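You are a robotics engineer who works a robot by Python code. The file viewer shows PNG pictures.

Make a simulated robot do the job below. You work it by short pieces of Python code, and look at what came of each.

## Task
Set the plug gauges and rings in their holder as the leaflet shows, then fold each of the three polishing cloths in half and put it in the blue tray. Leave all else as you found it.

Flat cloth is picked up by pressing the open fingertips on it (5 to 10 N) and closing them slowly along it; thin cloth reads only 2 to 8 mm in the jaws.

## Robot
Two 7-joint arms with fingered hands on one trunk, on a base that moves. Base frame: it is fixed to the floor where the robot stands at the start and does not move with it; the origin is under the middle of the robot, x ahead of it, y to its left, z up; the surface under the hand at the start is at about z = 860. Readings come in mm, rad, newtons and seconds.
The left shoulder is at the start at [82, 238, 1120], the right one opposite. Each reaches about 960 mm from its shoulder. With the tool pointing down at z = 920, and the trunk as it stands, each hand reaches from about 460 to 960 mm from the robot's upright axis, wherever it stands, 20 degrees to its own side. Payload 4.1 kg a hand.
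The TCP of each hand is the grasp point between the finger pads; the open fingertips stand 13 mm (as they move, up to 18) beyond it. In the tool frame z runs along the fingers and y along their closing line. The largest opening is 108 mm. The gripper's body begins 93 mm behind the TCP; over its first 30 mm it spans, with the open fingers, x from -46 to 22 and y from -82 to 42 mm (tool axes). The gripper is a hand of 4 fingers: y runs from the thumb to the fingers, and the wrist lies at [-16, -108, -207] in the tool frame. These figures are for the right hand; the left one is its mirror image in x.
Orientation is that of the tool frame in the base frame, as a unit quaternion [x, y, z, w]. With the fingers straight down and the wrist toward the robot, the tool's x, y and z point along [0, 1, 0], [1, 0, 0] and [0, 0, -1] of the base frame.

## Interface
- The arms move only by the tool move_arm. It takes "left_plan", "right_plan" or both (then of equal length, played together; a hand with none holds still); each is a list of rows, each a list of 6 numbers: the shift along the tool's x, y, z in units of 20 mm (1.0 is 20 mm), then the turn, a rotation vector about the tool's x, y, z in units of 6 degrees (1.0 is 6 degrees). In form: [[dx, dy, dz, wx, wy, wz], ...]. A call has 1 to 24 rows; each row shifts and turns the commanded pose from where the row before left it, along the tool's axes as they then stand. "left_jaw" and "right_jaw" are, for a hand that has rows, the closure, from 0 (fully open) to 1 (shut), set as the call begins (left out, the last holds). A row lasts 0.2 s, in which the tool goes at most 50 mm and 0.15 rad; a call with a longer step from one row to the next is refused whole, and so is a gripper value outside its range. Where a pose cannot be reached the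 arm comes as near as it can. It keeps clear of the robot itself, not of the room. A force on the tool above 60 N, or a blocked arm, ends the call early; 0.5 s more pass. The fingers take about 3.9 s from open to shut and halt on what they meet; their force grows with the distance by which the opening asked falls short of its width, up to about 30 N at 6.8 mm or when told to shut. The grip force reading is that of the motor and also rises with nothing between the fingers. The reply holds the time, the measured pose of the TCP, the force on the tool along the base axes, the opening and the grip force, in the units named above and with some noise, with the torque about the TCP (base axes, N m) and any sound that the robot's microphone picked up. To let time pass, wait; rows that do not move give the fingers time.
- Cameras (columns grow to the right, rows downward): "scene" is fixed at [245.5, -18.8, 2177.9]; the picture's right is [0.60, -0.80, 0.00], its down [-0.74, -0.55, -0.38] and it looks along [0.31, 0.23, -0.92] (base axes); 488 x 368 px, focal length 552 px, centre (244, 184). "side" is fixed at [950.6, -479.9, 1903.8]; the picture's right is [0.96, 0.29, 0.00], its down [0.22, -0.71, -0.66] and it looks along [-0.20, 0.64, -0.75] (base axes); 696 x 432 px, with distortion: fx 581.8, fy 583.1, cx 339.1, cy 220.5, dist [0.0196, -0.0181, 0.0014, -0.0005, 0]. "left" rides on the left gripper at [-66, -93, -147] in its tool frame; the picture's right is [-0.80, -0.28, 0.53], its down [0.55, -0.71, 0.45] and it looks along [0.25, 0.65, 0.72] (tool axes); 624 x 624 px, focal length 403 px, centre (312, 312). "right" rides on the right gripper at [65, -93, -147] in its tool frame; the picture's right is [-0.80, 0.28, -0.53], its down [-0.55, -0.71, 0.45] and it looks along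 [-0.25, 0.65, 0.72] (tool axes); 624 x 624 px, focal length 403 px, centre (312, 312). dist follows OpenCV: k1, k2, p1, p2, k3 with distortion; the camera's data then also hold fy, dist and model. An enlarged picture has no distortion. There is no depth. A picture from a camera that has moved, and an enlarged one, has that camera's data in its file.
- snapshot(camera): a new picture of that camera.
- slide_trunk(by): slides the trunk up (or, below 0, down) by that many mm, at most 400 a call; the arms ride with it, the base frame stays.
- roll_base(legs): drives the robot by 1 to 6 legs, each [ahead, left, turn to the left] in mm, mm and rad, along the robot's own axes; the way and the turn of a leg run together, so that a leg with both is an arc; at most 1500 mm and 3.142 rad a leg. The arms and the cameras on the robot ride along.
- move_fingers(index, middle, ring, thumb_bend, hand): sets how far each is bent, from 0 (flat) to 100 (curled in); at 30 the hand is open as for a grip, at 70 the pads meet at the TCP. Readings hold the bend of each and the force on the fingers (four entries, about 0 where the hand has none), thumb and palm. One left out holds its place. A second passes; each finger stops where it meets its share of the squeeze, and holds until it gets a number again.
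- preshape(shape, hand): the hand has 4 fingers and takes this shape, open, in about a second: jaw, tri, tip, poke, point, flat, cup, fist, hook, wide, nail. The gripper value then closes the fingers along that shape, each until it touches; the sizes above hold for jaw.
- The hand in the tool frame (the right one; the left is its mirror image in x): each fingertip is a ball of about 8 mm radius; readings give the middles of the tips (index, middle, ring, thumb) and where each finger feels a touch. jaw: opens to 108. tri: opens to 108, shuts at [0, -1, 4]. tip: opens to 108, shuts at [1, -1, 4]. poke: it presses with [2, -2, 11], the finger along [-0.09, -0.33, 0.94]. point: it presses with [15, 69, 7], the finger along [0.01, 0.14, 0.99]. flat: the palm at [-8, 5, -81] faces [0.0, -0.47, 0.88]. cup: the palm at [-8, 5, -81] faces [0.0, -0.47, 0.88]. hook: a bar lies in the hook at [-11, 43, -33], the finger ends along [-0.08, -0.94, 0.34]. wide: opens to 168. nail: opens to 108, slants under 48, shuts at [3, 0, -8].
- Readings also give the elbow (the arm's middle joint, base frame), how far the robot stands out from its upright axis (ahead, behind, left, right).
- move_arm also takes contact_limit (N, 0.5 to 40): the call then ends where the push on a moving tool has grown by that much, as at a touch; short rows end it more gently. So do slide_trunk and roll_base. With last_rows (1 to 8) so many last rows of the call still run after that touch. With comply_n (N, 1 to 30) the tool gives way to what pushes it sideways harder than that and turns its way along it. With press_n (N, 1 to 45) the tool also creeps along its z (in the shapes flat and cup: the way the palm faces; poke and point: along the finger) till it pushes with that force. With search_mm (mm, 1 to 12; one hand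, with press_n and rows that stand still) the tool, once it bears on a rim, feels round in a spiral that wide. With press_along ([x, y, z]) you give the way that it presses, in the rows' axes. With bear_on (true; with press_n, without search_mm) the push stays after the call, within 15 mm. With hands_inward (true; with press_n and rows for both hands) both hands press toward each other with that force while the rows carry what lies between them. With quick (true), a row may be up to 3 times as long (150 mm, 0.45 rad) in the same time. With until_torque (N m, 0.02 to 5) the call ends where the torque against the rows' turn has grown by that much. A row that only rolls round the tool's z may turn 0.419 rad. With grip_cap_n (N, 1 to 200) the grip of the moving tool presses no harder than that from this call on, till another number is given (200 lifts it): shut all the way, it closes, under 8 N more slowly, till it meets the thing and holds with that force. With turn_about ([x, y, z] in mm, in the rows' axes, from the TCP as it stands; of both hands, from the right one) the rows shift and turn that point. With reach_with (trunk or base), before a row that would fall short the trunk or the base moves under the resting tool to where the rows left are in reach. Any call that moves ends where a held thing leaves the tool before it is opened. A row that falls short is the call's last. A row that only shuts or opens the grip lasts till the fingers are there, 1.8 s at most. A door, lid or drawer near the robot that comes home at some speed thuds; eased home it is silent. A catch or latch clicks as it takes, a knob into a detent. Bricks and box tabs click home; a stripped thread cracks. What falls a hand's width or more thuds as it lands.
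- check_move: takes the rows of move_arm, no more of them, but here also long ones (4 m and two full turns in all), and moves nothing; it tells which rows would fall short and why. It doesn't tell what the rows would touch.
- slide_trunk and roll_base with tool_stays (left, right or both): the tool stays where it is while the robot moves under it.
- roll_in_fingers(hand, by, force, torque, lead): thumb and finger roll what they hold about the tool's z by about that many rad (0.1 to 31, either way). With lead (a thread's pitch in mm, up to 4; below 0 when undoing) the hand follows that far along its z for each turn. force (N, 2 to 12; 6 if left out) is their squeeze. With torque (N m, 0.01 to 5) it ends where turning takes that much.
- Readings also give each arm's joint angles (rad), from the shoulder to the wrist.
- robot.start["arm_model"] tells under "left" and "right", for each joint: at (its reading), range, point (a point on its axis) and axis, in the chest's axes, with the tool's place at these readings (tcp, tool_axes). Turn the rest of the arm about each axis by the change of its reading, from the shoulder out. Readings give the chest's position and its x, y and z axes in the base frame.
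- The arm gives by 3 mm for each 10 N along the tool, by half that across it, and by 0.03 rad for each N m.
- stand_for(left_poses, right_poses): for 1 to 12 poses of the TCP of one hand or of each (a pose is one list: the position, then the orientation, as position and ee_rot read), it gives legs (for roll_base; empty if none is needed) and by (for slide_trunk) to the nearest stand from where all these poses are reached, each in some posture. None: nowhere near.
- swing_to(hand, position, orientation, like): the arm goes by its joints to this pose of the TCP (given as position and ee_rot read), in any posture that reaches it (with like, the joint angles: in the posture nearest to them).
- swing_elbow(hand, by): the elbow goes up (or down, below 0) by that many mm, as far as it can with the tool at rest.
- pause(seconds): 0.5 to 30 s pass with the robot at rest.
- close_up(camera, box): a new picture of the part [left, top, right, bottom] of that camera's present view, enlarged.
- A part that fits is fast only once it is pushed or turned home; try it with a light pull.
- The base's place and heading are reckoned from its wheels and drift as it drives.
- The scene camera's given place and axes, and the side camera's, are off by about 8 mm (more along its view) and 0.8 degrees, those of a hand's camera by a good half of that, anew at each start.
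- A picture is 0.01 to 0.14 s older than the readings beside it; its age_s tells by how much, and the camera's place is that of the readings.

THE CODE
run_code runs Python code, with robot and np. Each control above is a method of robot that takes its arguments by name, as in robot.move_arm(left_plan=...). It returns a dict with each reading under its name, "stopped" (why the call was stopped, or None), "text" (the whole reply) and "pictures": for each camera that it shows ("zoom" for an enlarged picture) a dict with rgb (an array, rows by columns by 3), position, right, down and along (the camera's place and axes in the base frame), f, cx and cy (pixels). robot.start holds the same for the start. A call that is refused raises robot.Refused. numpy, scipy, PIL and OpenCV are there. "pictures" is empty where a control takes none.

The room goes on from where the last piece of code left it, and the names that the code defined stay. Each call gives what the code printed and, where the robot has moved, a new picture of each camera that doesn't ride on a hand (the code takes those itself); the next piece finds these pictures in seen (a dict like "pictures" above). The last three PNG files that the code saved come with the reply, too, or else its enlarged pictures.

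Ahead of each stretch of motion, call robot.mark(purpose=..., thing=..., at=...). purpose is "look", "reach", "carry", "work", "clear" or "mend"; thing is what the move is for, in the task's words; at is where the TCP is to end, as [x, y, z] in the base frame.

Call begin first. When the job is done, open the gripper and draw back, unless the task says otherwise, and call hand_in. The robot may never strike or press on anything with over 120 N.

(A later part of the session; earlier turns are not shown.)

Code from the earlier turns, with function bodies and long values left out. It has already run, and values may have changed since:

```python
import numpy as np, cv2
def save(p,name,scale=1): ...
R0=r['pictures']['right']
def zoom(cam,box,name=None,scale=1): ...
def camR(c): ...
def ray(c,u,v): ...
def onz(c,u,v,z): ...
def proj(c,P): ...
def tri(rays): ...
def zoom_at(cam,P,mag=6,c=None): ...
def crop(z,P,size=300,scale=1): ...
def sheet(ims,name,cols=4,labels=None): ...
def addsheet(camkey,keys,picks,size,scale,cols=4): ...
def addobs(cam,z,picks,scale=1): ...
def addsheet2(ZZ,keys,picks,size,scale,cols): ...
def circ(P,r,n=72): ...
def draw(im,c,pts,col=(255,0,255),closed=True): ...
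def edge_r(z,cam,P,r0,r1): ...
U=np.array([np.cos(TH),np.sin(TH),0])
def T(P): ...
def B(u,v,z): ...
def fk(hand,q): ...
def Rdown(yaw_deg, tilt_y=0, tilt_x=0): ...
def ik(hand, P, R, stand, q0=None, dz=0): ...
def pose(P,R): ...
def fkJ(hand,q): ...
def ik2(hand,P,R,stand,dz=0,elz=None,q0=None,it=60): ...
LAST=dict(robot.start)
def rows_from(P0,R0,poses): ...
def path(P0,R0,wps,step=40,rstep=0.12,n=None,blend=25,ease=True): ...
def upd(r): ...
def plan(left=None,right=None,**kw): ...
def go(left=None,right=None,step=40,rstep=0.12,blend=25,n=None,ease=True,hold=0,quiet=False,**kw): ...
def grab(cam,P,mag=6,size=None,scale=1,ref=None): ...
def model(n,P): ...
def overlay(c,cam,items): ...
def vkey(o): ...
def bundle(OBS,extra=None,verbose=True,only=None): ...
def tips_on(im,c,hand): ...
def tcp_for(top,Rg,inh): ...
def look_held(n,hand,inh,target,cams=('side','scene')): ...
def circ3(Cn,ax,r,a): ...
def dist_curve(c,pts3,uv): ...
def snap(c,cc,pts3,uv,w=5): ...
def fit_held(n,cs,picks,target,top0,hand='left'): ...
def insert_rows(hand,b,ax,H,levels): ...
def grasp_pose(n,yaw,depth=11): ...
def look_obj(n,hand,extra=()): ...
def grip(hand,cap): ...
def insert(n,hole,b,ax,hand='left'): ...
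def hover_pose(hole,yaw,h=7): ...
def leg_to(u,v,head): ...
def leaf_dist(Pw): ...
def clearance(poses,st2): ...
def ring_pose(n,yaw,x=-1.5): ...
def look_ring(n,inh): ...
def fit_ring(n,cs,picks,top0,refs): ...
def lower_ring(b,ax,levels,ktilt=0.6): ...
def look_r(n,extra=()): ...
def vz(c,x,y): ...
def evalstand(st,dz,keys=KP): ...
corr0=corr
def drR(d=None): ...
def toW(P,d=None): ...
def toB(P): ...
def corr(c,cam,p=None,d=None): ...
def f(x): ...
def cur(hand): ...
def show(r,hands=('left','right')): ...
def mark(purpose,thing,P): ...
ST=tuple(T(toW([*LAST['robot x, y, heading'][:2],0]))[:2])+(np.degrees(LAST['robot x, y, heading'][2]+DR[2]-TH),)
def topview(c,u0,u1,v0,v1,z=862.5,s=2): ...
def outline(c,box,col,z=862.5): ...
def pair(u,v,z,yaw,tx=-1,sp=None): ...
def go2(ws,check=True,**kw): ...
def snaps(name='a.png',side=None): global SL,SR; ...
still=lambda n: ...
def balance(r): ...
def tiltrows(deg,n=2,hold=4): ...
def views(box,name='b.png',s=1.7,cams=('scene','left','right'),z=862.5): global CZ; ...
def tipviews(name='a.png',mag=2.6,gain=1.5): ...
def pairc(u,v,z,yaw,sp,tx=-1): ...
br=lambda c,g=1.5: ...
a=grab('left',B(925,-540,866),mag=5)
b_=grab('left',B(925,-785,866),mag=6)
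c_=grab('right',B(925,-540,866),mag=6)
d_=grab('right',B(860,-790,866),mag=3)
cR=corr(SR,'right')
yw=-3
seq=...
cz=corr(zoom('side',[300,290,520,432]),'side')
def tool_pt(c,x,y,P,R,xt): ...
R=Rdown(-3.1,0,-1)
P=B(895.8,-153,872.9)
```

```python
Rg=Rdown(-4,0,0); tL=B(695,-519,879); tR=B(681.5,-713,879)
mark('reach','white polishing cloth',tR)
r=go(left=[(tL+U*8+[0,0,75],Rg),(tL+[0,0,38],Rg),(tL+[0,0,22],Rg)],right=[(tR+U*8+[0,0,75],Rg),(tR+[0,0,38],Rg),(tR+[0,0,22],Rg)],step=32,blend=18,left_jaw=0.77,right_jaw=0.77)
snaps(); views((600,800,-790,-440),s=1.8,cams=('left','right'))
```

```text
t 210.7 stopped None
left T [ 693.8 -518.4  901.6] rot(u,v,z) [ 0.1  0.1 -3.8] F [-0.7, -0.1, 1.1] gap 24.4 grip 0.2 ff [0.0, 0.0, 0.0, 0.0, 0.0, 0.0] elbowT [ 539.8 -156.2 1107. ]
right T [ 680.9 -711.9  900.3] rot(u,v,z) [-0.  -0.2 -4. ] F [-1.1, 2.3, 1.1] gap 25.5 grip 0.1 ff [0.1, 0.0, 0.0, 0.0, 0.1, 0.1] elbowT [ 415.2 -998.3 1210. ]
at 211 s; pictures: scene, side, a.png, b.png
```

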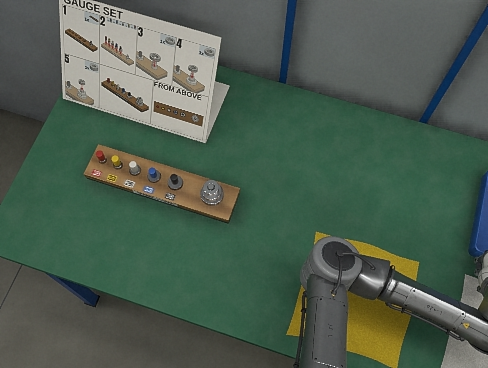

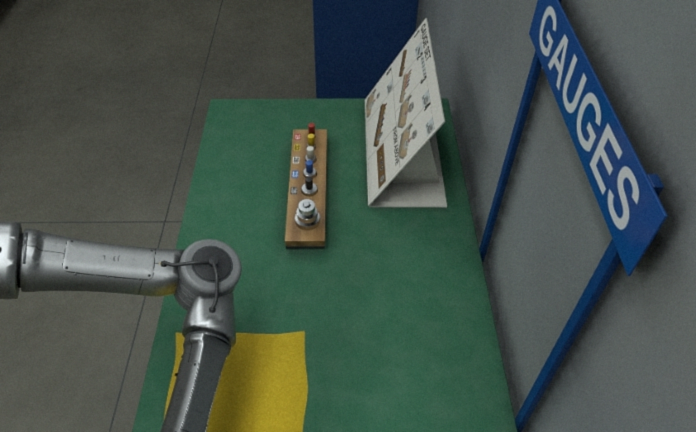

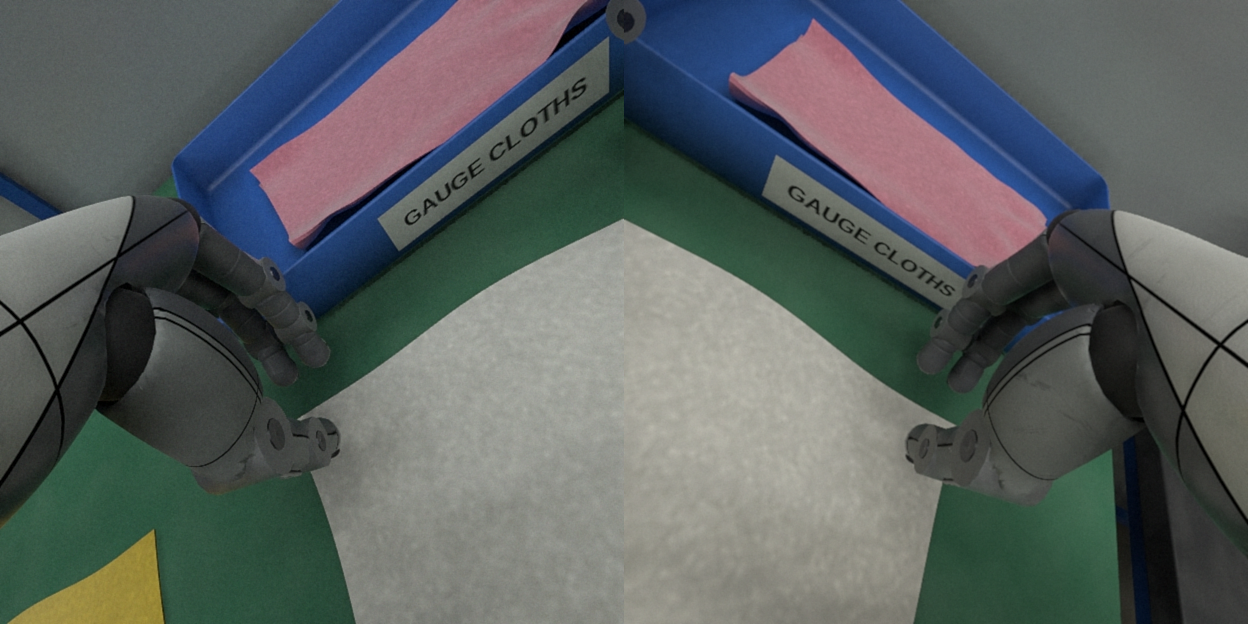

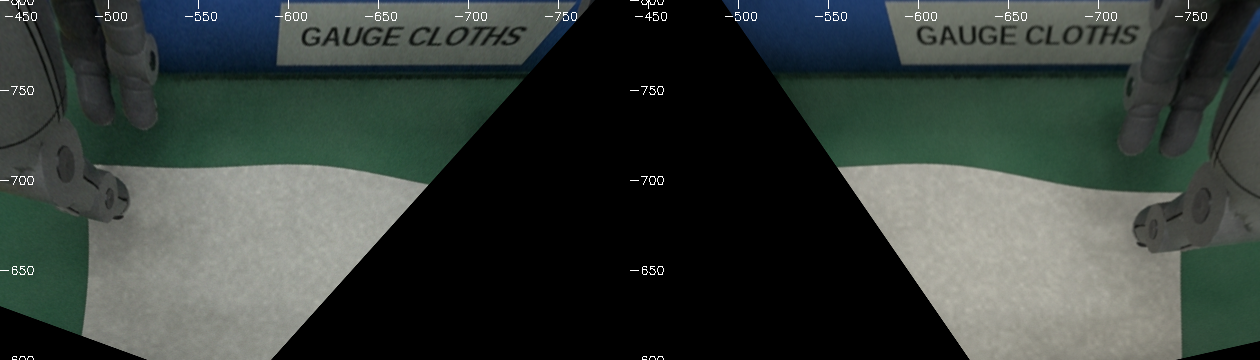

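```python
import inspect
print(T(cur('left')[0]),T(cur('right')[0]))
```

```text
[ 693.8 -518.4  901.6] [ 680.9 -711.9  900.3]
at 211 s; pictures: none, as the robot has not moved
```

```python
snaps('a.png')
views((400,1000,-860,-400),'b.png',s=1.3)
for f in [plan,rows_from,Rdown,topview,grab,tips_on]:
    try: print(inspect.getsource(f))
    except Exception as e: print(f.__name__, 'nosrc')
print({k:LAST[k] for k in LAST if k!='text'})
```

```text
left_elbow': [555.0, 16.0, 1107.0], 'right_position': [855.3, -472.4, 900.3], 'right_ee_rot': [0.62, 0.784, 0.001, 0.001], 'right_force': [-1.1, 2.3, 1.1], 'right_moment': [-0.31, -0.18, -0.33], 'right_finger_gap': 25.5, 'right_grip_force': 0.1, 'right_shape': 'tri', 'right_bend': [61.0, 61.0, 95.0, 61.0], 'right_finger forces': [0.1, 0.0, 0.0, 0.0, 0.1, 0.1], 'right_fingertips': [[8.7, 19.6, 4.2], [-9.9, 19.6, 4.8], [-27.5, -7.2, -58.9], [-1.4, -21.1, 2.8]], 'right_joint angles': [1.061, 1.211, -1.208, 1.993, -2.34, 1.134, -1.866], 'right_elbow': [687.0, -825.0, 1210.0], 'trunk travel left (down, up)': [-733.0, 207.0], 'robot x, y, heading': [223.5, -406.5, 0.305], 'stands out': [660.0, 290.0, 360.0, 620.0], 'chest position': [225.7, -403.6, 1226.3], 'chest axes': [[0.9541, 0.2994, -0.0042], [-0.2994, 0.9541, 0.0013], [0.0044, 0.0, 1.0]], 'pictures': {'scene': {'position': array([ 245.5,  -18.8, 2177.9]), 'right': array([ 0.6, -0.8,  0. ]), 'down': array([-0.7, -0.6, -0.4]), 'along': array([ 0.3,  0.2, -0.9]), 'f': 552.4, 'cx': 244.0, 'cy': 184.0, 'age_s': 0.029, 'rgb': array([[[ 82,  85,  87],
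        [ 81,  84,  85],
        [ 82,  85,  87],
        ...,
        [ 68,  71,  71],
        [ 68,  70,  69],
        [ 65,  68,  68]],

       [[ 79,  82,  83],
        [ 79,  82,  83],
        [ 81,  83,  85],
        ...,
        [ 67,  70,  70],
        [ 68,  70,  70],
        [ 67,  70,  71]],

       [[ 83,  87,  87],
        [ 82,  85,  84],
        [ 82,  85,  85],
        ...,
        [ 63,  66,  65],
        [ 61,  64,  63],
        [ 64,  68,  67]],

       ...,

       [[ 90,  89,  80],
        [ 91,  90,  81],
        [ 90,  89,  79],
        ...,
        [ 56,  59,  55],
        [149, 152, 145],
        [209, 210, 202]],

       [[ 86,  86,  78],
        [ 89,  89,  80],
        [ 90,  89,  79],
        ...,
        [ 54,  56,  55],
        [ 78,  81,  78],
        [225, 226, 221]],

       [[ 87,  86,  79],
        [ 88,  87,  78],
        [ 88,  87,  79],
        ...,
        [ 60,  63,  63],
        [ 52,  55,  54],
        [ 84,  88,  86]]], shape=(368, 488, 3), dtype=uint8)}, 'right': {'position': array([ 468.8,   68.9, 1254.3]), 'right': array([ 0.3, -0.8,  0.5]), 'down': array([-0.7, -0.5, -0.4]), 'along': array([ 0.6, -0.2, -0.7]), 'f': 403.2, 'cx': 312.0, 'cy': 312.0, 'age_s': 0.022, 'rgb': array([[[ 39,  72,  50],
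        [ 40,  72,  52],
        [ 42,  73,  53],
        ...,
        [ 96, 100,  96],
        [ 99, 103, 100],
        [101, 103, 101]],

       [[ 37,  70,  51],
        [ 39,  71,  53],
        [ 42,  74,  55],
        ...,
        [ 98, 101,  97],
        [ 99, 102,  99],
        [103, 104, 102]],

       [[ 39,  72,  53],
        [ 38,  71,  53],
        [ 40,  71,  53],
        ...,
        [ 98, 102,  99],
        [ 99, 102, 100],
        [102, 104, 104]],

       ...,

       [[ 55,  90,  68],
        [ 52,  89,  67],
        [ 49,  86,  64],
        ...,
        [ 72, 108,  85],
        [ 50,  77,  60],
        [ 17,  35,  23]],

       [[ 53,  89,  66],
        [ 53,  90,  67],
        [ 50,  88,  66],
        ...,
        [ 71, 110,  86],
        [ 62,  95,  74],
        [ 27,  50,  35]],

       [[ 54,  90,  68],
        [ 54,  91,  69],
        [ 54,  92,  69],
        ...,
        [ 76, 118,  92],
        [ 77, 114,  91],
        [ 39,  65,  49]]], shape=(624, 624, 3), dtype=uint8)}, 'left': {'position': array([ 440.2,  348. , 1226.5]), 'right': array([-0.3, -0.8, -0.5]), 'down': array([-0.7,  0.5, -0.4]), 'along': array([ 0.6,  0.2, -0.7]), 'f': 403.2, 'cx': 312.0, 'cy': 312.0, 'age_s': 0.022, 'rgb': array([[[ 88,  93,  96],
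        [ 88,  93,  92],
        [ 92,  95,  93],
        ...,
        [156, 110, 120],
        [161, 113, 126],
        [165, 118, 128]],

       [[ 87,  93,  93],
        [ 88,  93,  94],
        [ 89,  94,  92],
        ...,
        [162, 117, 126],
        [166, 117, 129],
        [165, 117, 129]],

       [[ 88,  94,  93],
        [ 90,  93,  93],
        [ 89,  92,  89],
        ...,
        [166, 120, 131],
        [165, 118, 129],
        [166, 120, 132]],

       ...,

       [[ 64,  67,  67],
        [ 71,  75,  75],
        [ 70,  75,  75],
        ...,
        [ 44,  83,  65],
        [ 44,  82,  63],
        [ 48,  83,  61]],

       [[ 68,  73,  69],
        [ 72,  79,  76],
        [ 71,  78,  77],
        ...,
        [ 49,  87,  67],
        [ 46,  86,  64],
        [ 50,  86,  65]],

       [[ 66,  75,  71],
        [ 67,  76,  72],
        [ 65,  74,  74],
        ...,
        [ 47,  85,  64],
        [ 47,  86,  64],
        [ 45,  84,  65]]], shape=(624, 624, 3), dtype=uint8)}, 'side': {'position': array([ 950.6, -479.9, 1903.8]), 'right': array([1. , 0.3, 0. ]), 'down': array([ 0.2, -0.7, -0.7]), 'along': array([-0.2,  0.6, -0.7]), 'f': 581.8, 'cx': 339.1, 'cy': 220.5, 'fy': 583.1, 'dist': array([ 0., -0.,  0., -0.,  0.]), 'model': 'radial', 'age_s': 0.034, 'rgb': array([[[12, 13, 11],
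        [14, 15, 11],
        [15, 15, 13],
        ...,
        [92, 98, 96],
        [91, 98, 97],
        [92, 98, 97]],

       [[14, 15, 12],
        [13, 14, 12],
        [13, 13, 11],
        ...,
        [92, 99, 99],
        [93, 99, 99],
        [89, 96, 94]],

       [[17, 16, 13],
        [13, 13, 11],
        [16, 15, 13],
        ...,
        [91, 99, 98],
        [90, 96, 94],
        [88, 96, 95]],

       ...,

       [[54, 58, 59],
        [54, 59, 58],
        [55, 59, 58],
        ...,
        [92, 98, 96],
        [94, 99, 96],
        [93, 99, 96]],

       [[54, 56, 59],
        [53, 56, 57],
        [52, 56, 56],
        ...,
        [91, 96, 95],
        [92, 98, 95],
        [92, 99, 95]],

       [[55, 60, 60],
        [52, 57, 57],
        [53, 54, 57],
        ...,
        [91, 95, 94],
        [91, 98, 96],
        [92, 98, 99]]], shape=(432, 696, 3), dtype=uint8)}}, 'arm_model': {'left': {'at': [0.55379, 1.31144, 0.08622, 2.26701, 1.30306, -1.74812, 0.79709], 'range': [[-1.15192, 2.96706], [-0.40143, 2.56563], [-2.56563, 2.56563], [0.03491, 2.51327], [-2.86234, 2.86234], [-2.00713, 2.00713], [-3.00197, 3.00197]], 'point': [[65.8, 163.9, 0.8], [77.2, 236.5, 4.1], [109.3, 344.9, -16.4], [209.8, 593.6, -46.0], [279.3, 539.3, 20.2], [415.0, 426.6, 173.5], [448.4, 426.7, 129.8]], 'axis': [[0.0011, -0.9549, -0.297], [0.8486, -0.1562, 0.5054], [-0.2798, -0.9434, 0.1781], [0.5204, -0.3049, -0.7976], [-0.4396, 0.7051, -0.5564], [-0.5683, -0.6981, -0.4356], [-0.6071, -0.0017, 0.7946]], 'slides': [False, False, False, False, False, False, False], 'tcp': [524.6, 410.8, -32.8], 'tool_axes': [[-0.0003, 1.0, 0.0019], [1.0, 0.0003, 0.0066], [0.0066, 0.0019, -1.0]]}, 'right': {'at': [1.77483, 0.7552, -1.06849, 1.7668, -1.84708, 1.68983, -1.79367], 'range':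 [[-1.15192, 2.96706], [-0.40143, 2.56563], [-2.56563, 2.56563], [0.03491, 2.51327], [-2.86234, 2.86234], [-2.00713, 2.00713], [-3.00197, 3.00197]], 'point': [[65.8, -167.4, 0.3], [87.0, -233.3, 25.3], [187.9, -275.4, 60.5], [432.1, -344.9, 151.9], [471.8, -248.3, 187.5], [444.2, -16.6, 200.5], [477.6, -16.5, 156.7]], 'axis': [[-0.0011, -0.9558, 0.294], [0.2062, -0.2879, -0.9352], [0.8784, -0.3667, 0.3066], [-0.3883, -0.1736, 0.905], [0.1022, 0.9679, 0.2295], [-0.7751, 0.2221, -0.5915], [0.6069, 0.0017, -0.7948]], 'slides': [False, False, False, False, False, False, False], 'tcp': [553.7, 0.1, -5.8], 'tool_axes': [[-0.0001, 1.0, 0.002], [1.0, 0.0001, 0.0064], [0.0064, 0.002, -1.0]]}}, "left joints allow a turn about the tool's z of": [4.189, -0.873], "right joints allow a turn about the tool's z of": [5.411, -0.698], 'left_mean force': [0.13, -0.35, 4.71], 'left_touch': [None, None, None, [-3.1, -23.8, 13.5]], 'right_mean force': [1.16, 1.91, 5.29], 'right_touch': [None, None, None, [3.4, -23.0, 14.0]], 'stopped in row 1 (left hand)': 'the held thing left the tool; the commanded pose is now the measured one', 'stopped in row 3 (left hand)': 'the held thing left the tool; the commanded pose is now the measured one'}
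at 211 s; pictures: a.png, b.png
```

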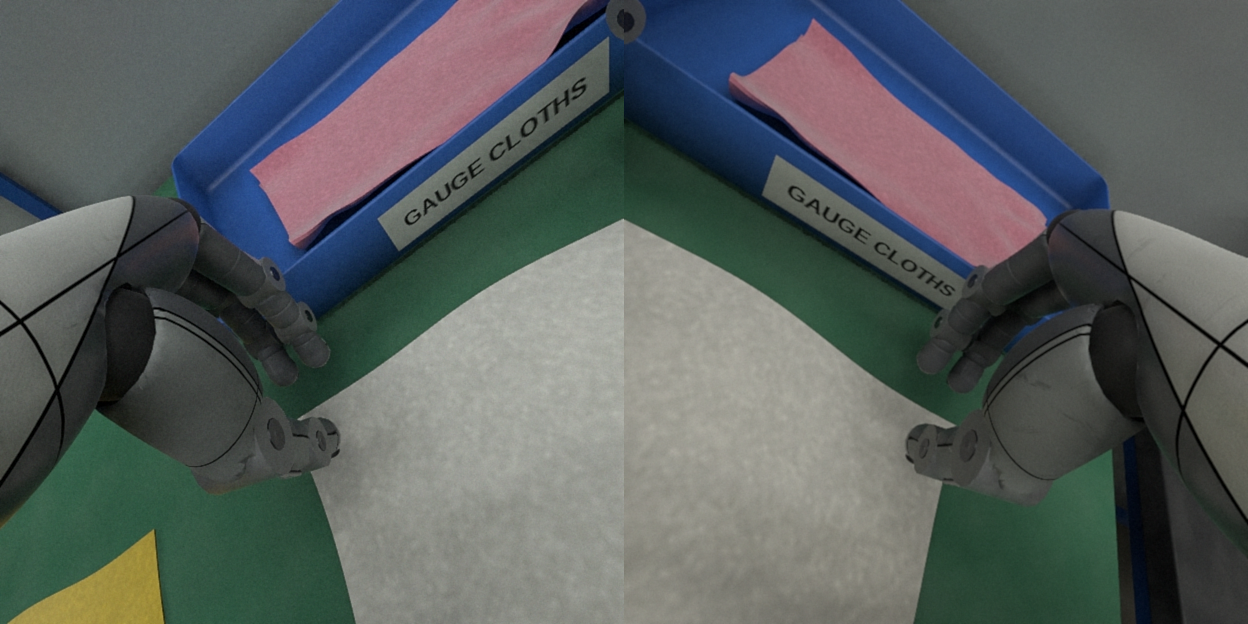

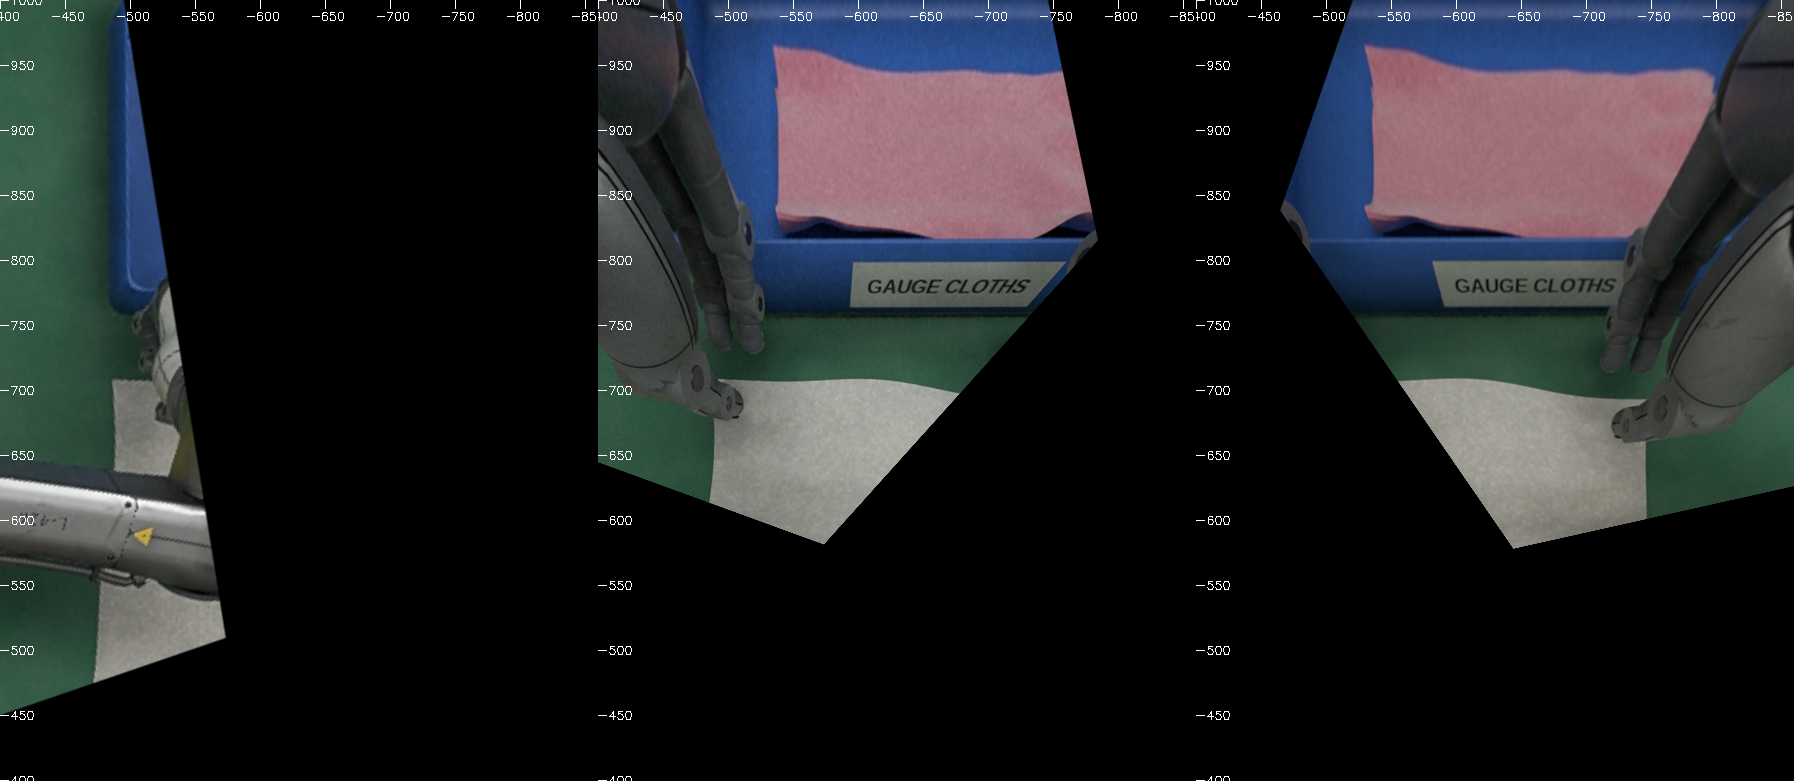

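```python
tL=B(695,-519,879); tR=B(681.5,-713,879); Rg=Rdown(-4,0,0)
mark('reach','white polishing cloth',tL)
r=go(left=[(tL,Rg)],right=[(tR,Rg)],n=4,contact_limit=8)
M0={h:np.array(r[h+'_moment']) for h in('left','right')}; F0={h:np.array(r[h+'_force']) for h in('left','right')}
if r['stopped'] is None:
    r=upd(robot.move_arm(left_plan=still(8),right_plan=still(8),press_n=6)); show(r); balance(r)
tipviews()
```

```text
t 212.2 stopped None
left T [ 695.  -519.   878.4] rot(u,v,z) [ 0.1  0.2 -4.3] F [-0.7, -1.6, 0.2] gap 24.4 grip 0.0 ff [0.0, 0.0, 0.0, 0.0, 0.0, 0.0] elbowT [ 534.4 -156.6 1094. ]
right T [ 682.  -713.4  879. ] rot(u,v,z) [-0.  -0.2 -4. ] F [-0.9, 1.7, 0.8] gap 25.5 grip 0.0 ff [0.0, 0.1, 0.0, 0.0, 0.0, 0.1] elbowT [ 416.8 -996.7 1198. ]
t 214.0 stopped None
left T [ 695.  -519.7  873.3] rot(u,v,z) [ 0.1  0.2 -4.4] F [-1.2, -0.4, 6.7] gap 24.8 grip 0.0 ff [0.8, 0.0, 0.0, 0.1, 0.1, 0.0] elbowT [ 532.9 -158.2 1091. ]
right T [ 681.8 -713.2  873.4] rot(u,v,z) [ 0.   0.  -3.9] F [-1.9, -0.5, 8.1] gap 24.4 grip 0.0 ff [0.1, 0.0, 0.0, 0.0, 0.1, 0.0] elbowT [ 417.1 -995.8 1195. ]
left dF [-0.5  1.2  6.5] dM [-0.08, 0.11, -0.05] centre of push (u) -17 [[-9.1, 19.8, 3.9], [10.1, 19.9, 3.6], [27.4, -8.3, -59.5], [0.3, -21.3, 3.5]] [[-12.6, 20.9, 13.1], None, None, None]
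right dF [-1.  -2.2  7.3] dM [-0.04, -0.24, -0.17] centre of push (u) 33 [[8.7, 19.6, 4.2], [-9.9, 19.6, 4.8], [-27.5, -7.2, -58.9], [-1.1, -20.5, 2.8]] None
at 214 s; pictures: scene, side, a.png
```

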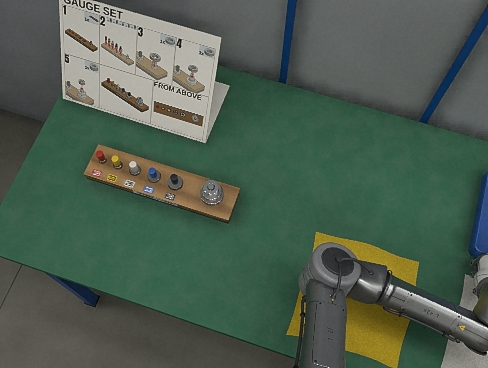

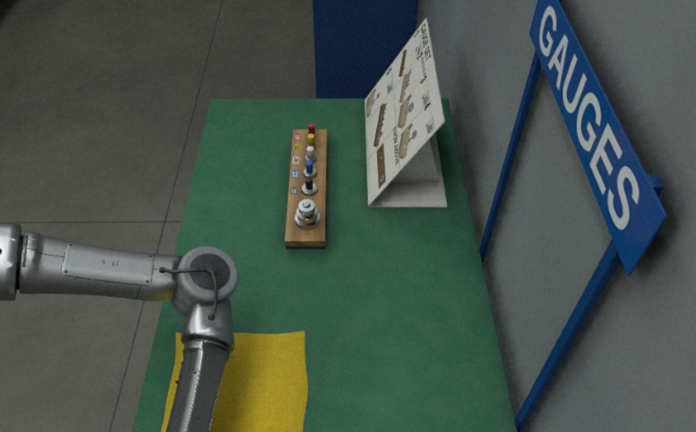

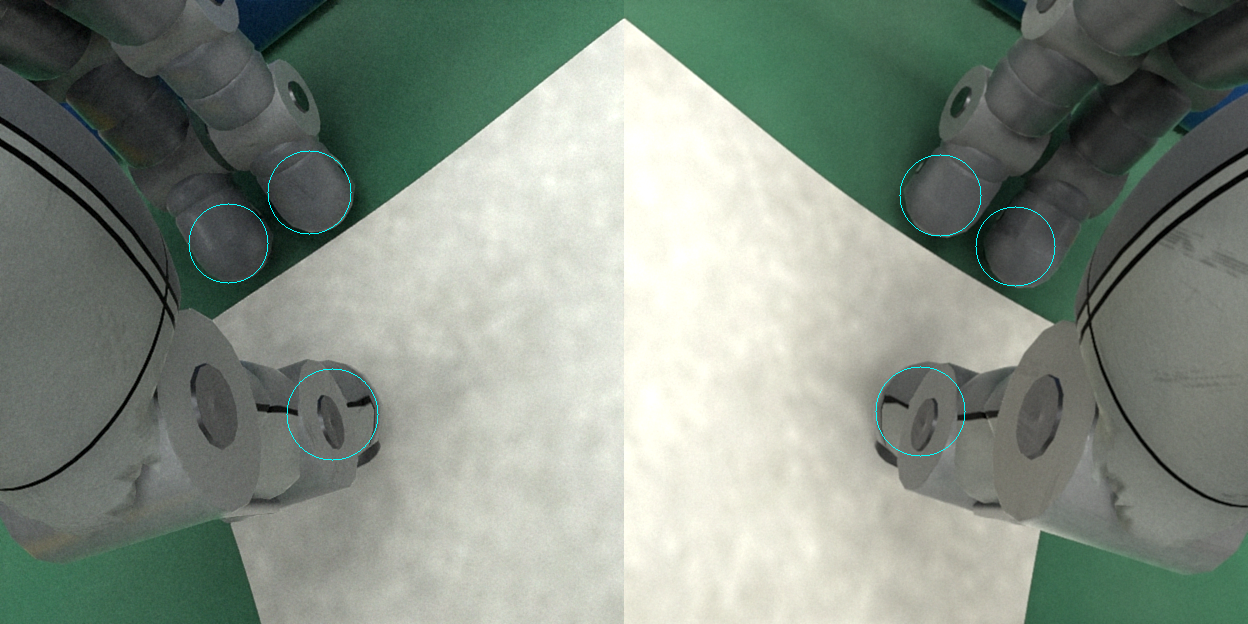

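```python
mark('work','white polishing cloth',cur('left')[0])
r=upd(robot.move_arm(left_plan=still(9),right_plan=still(9),left_jaw=1.0,right_jaw=1.0,grip_cap_n=14,press_n=5)); show(r)
tipviews()
```

```text
t 218.1 stopped None
left T [ 695.1 -519.7  873.4] rot(u,v,z) [ 0.1  0.2 -4.3] F [-2.1, -0.4, 5.5] gap 0.0 grip 14.5 ff [0.0, 0.1, 0.0, 0.0, 0.0, 0.0] elbowT [ 532.9 -158.2 1090. ]
right T [ 681.7 -712.7  874.5] rot(u,v,z) [ 0.   0.  -3.8] F [-1.8, 2.0, 3.8] gap 0.0 grip 13.3 ff [0.0, 0.0, 0.1, 0.0, 0.1, 0.0] elbowT [ 417.1 -995.8 1195. ]
at 218 s; pictures: scene, side, a.png
```

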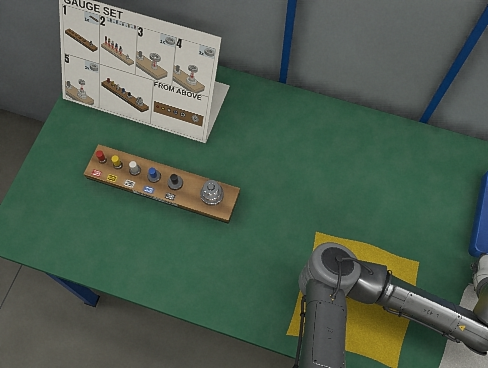

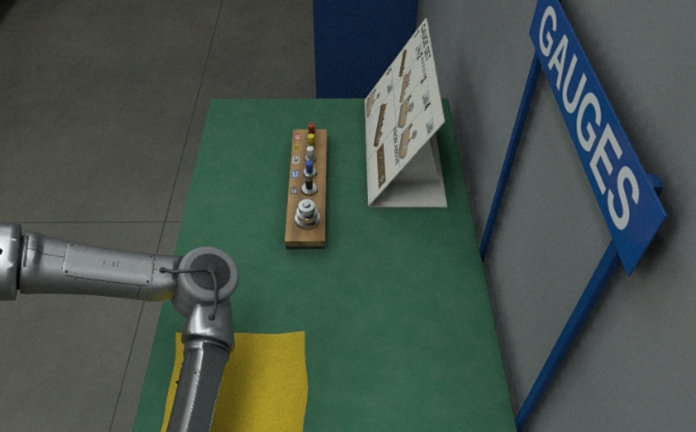

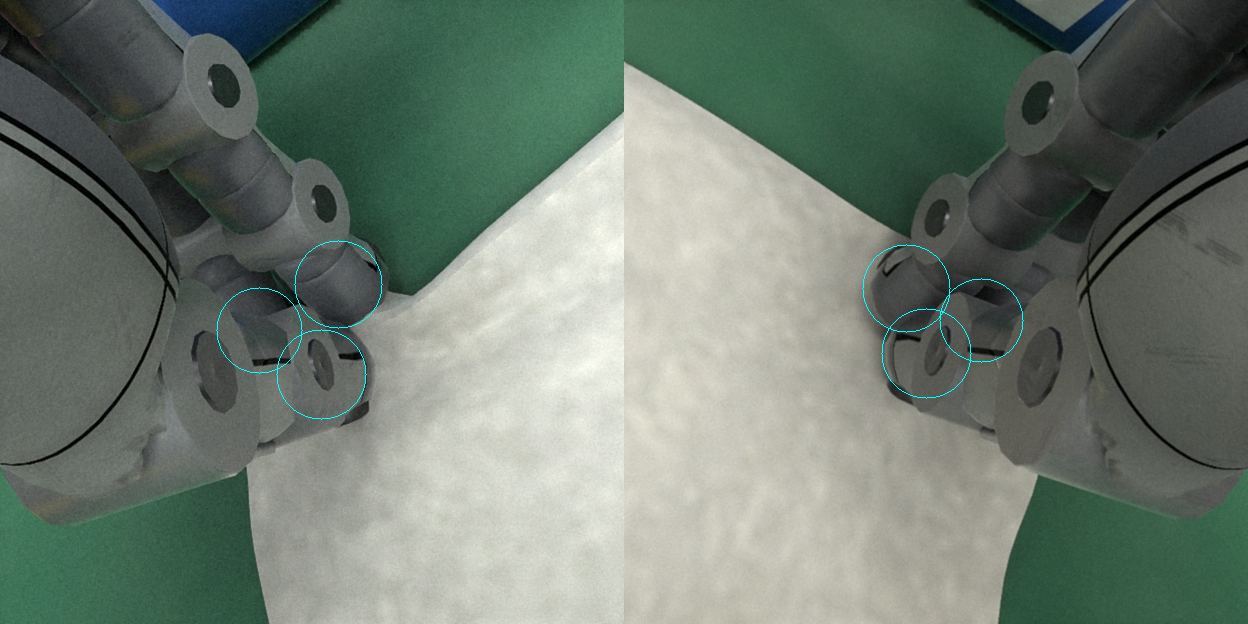

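```python
ims=[]
for h in('left','right'):
    c=grab(h,cur(h)[0]-[0,0,8],mag=5.5); im=np.clip(np.asarray(c['rgb']).astype(float)*1.4,0,255).astype(np.uint8); ims.append(im)
sheet(ims,'a.png',2)
snaps('b.png')
for h in('left','right'): print(LAST[h+'_fingertips'],LAST[h+'_bend'],LAST[h+'_finger forces'])
print(LAST['text'][:1500])
```

```text
[[-8.5, -0.9, 3.5], [8.9, -0.3, 3.5], [26.8, -4.7, -71.3], [-0.3, -14.4, 2.9]] [71.0, 72.0, 100.0, 66.0] [0.0, 0.1, 0.0, 0.0, 0.0, 0.0]
[[8.7, -1.8, 3.5], [-7.4, 1.3, 4.2], [-26.6, -5.0, -71.6], [1.2, -10.8, 3.1]] [71.0, 71.0, 100.0, 68.0] [0.0, 0.0, 0.1, 0.0, 0.1, 0.0]
time_s: 218.1
left_position: [811.6, -284.7, 873.4]
left_ee_rot: [0.623, 0.783, -0.001, -0.002]
left_force: [-2.1, -0.4, 5.5]
left_mean force: [-1.8, -0.58, 4.83]
left_moment: [-0.01, -0.11, 0.07]
left_finger_gap: 0.0
left_grip_force: 14.5
left_shape: tri
left_bend: [71.0, 72.0, 100.0, 66.0]
left_finger forces: [0.0, 0.1, 0.0, 0.0, 0.0, 0.0]
left_fingertips: [[-8.5, -0.9, 3.5], [8.9, -0.3, 3.5], [26.8, -4.7, -71.3], [-0.3, -14.4, 2.9]]
left_joint angles: [1.127, 0.424, -1.424, 1.855, 0.494, -1.494, 1.637]
left_elbow: [549.0, 12.0, 1090.0]
right_position: [856.3, -473.0, 874.5]
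right_ee_rot: [0.619, 0.785, 0.0, 0.0]
right_force: [-1.8, 2.0, 3.8]
right_mean force: [-1.34, 1.95, 5.11]
right_moment: [-0.18, -0.34, -0.26]
right_finger_gap: 0.0
right_grip_force: 13.3
right_shape: tri
right_bend: [71.0, 71.0, 100.0, 68.0]
right_finger forces: [0.0, 0.0, 0.1, 0.0, 0.1, 0.0]
right_fingertips: [[8.7, -1.8, 3.5], [-7.4, 1.3, 4.2], [-26.6, -5.0, -71.6], [1.2, -10.8, 3.1]]
right_joint angles: [1.023, 1.185, -1.223, 1.962, -2.389, 1.103, -1.857]
right_elbow: [688.0, -822.0, 1195.0]
left joints allow a turn about the tool's z of: [1.222, -0.873]
right joints allow a turn about the tool's z of: [5.411, -0.698]
trunk travel left (down, up): [-733.0, 207.0]
robot x, y, heading: [223.5, -406.5, 0.305]
stands out: [650.0, 290.0, 360.0, 610.0]
chest position: [224.5, -403.5, 1226.3]
chest axes: [[0.9541, 0.2995, -0.0033], [-0.2995, 0.9541, 0.0009], [0.0034, 0.0001, 1.0]]
at 218 s; pictures: a.png, b.png
```

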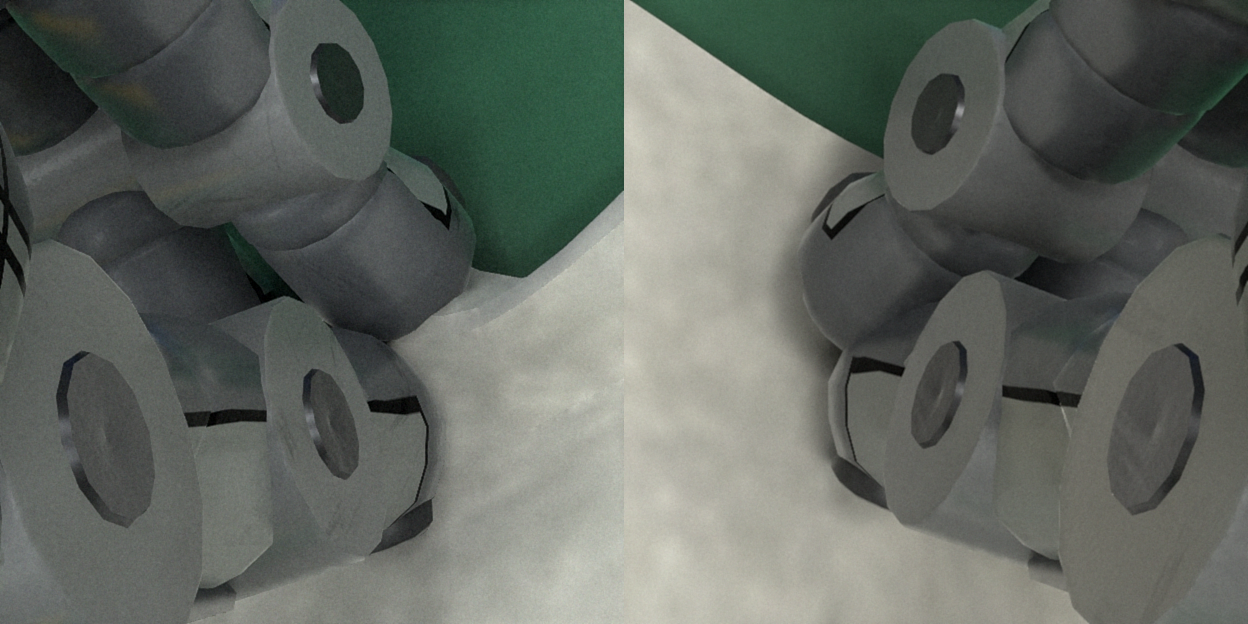

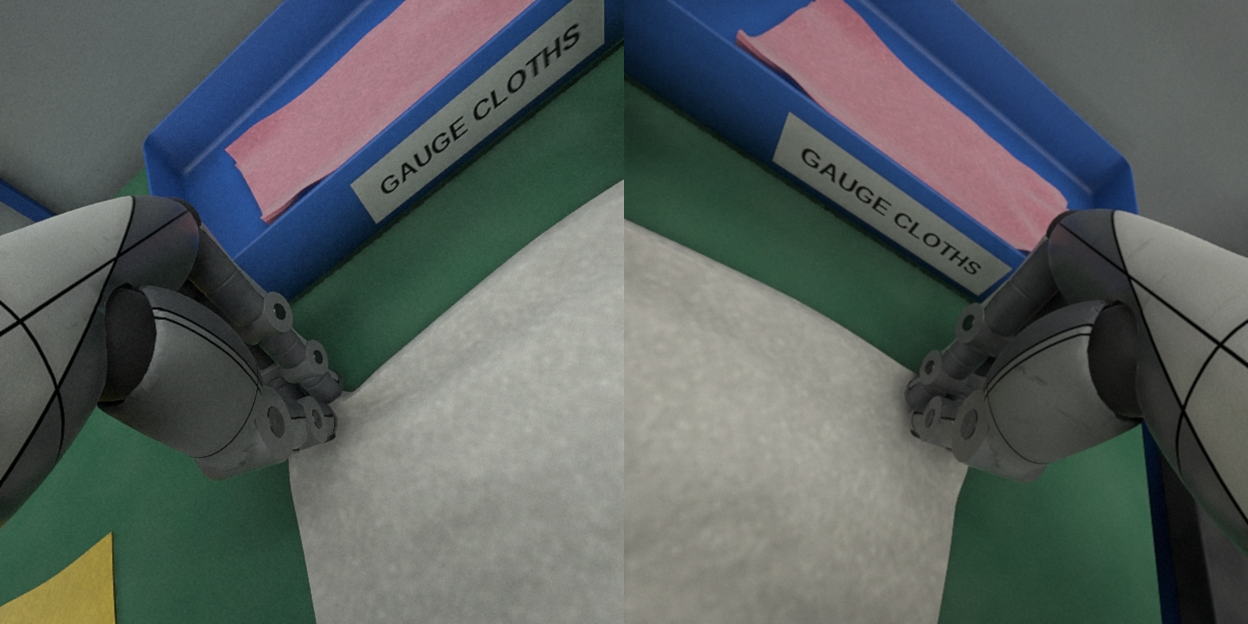

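```python
P,R=cur('right')
mark('mend','white polishing cloth',P+[0,0,10])
r=go(right=[(P+[0,0,10],None)],n=2)
tipviews()
snaps('b.png'); views((600,780,-800,-460),'c.png',s=2.2,cams=('left','right'))
```

```text
t 219.8 stopped None
right T [ 682.  -713.5  882.1] rot(u,v,z) [ 0.1  0.1 -3.9] F [-2.3, 1.2, -0.3] gap 0.0 grip 2.9 ff [0.1, 0.0, 0.0, 0.0, 0.0, 0.0] elbowT [ 416.5 -997.7 1200. ]
at 220 s; pictures: scene, side, a.png, b.png, c.png
```

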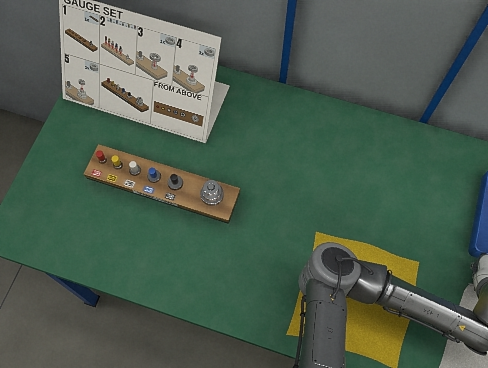

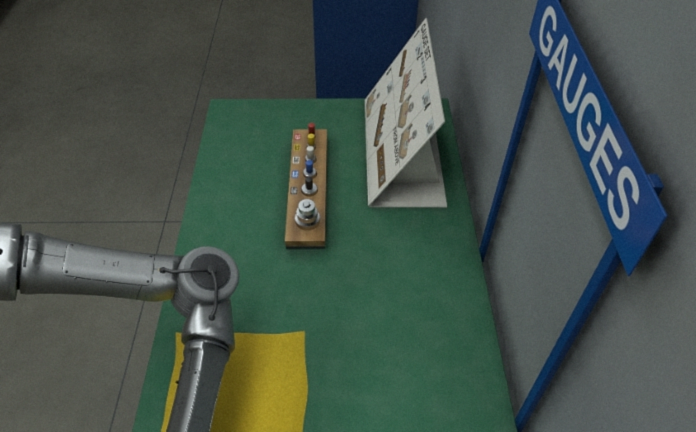

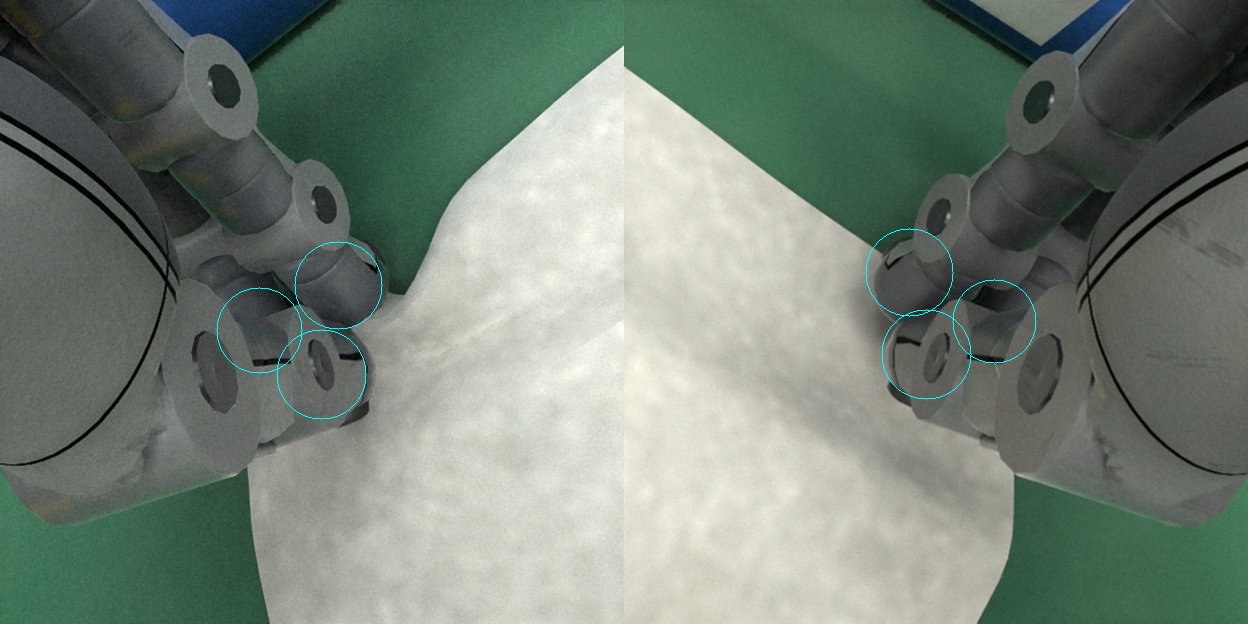

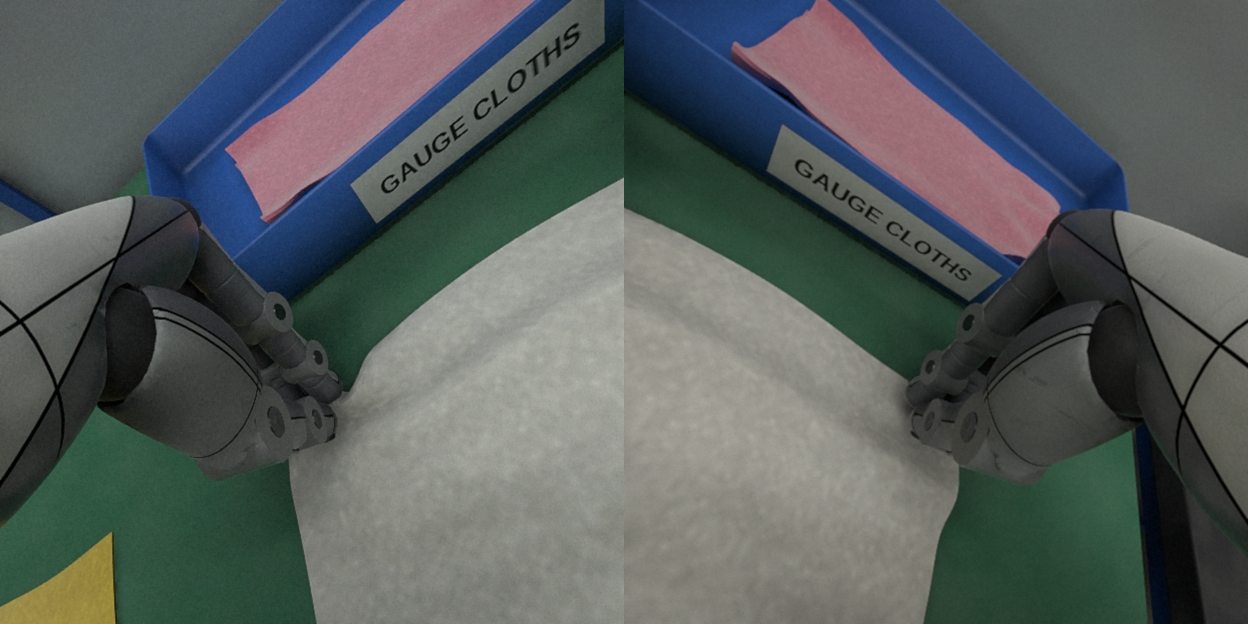

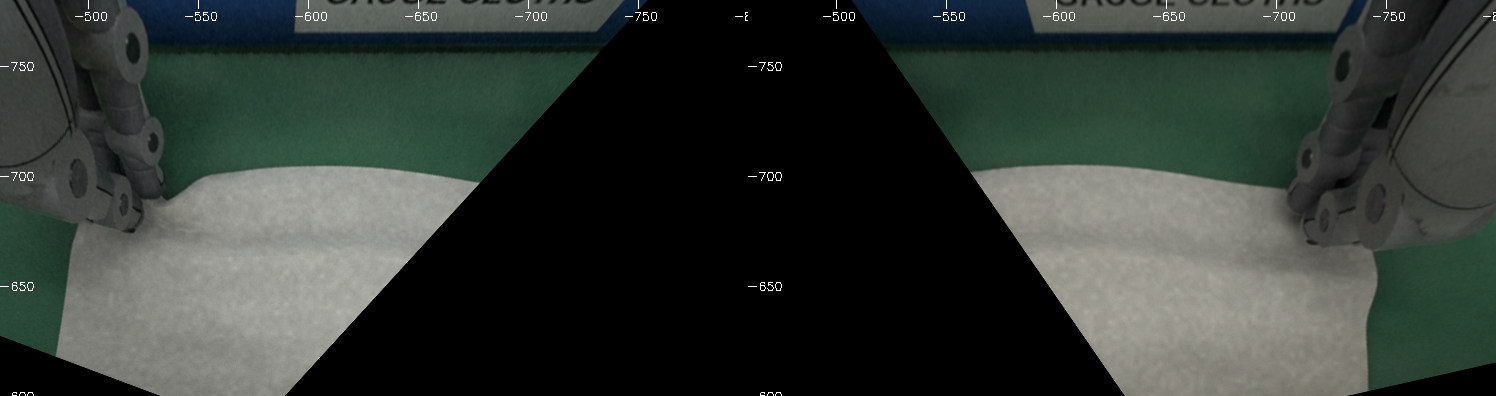

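```python
tR=B(683,-713,879); Rg2=Rdown(-4,0,0.8)
mark('mend','white polishing cloth',tR)
r=go(right=[(tR+[0,0,1],Rg2)],n=2,hold=4,right_jaw=0.77)
M0['right']=np.array(r['right_moment']); F0['right']=np.array(r['right_force'])
r=upd(robot.move_arm(right_plan=still(9),press_n=6)); show(r,['right']); print(r['right_touch'],r['right_fingertips'],T(np.array(r['right_moment'])-M0['right']))
tipviews()
```

```text
t 221.5 stopped None
right T [ 683.6 -713.1  880.3] rot(u,v,z) [-0.1  0.7 -3.9] F [-1.8, 0.4, -0.7] gap 25.3 grip 0.0 ff [0.0, 0.0, 0.1, 0.0, 0.0, 0.1] elbowT [ 418.3 -995.1 1199. ]
t 223.9 stopped None
right T [ 683.3 -713.   873.1] rot(u,v,z) [-0.   1.  -4.3] F [-1.6, -0.9, 7.6] gap 23.7 grip 0.0 ff [0.5, 0.3, 0.1, 0.0, 0.1, 0.0] elbowT [ 419.6 -994.4 1195. ]
[[9.6, 20.5, 13.7], [-13.0, 17.7, 13.3], None, None] [[10.0, 20.2, 4.1], [-9.3, 20.5, 3.7], [-26.7, -7.8, -59.6], [-0.7, -20.5, 2.4]] [-0.1  0.1  0.2]
at 224 s; pictures: scene, side, a.png
```

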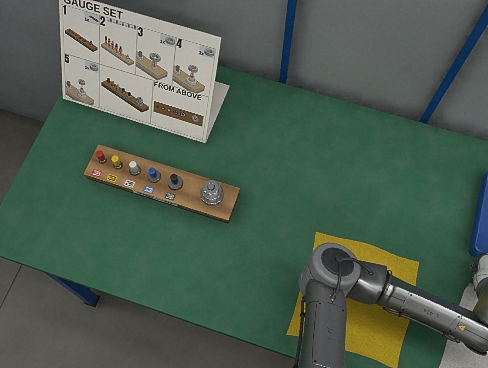

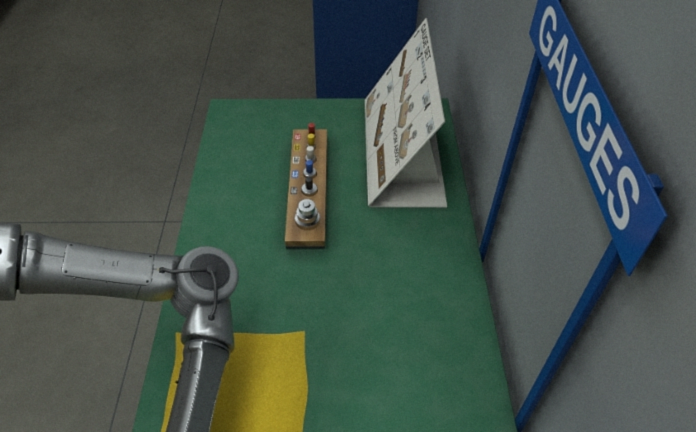

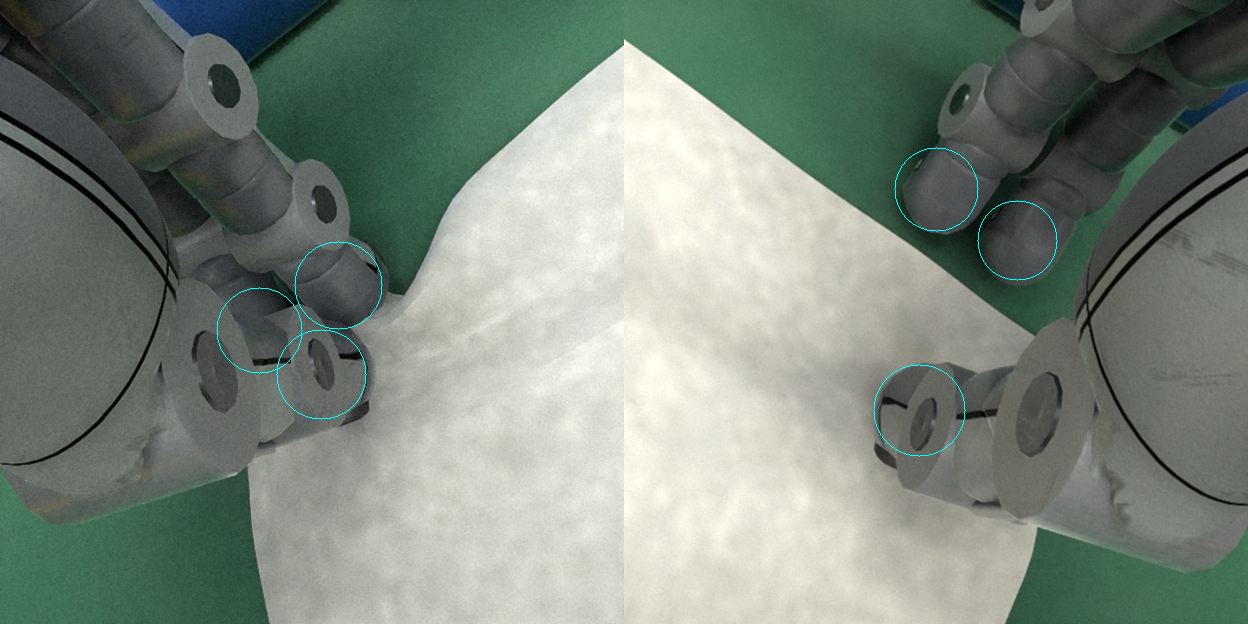

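```python
r=upd(robot.move_arm(right_plan=still(9),right_jaw=1.0,grip_cap_n=14,press_n=6)); show(r)
for h in('left','right'): print(LAST[h+'_fingertips'],LAST[h+'_bend'])
tipviews()
```

```text
t 227.6 stopped None
left T [ 695.1 -519.4  873.4] rot(u,v,z) [ 0.1  0.2 -4.3] F [-1.7, -0.1, 5.5] gap 0.0 grip 14.2 ff [0.1, 0.0, 0.1, 0.0, 0.0, 0.0] elbowT [ 532.9 -158.2 1090. ]
right T [ 682.5 -712.3  872.9] rot(u,v,z) [ 0.1  0.9 -4.3] F [-4.2, 0.9, 7.1] gap 0.0 grip 13.8 ff [0.0, 0.0, 0.0, 0.0, 0.0, 0.1] elbowT [ 419.6 -994.4 1194. ]
[[-8.5, -0.9, 3.5], [8.9, -0.3, 3.5], [26.8, -4.7, -71.3], [-0.3, -14.4, 2.9]] [71.0, 72.0, 100.0, 66.0]
[[10.0, -0.5, 4.1], [-8.9, -1.0, 3.3], [-26.5, -5.7, -71.2], [-0.3, -13.6, 2.8]] [70.0, 72.0, 100.0, 66.0]
at 228 s; pictures: scene, side, a.png
```

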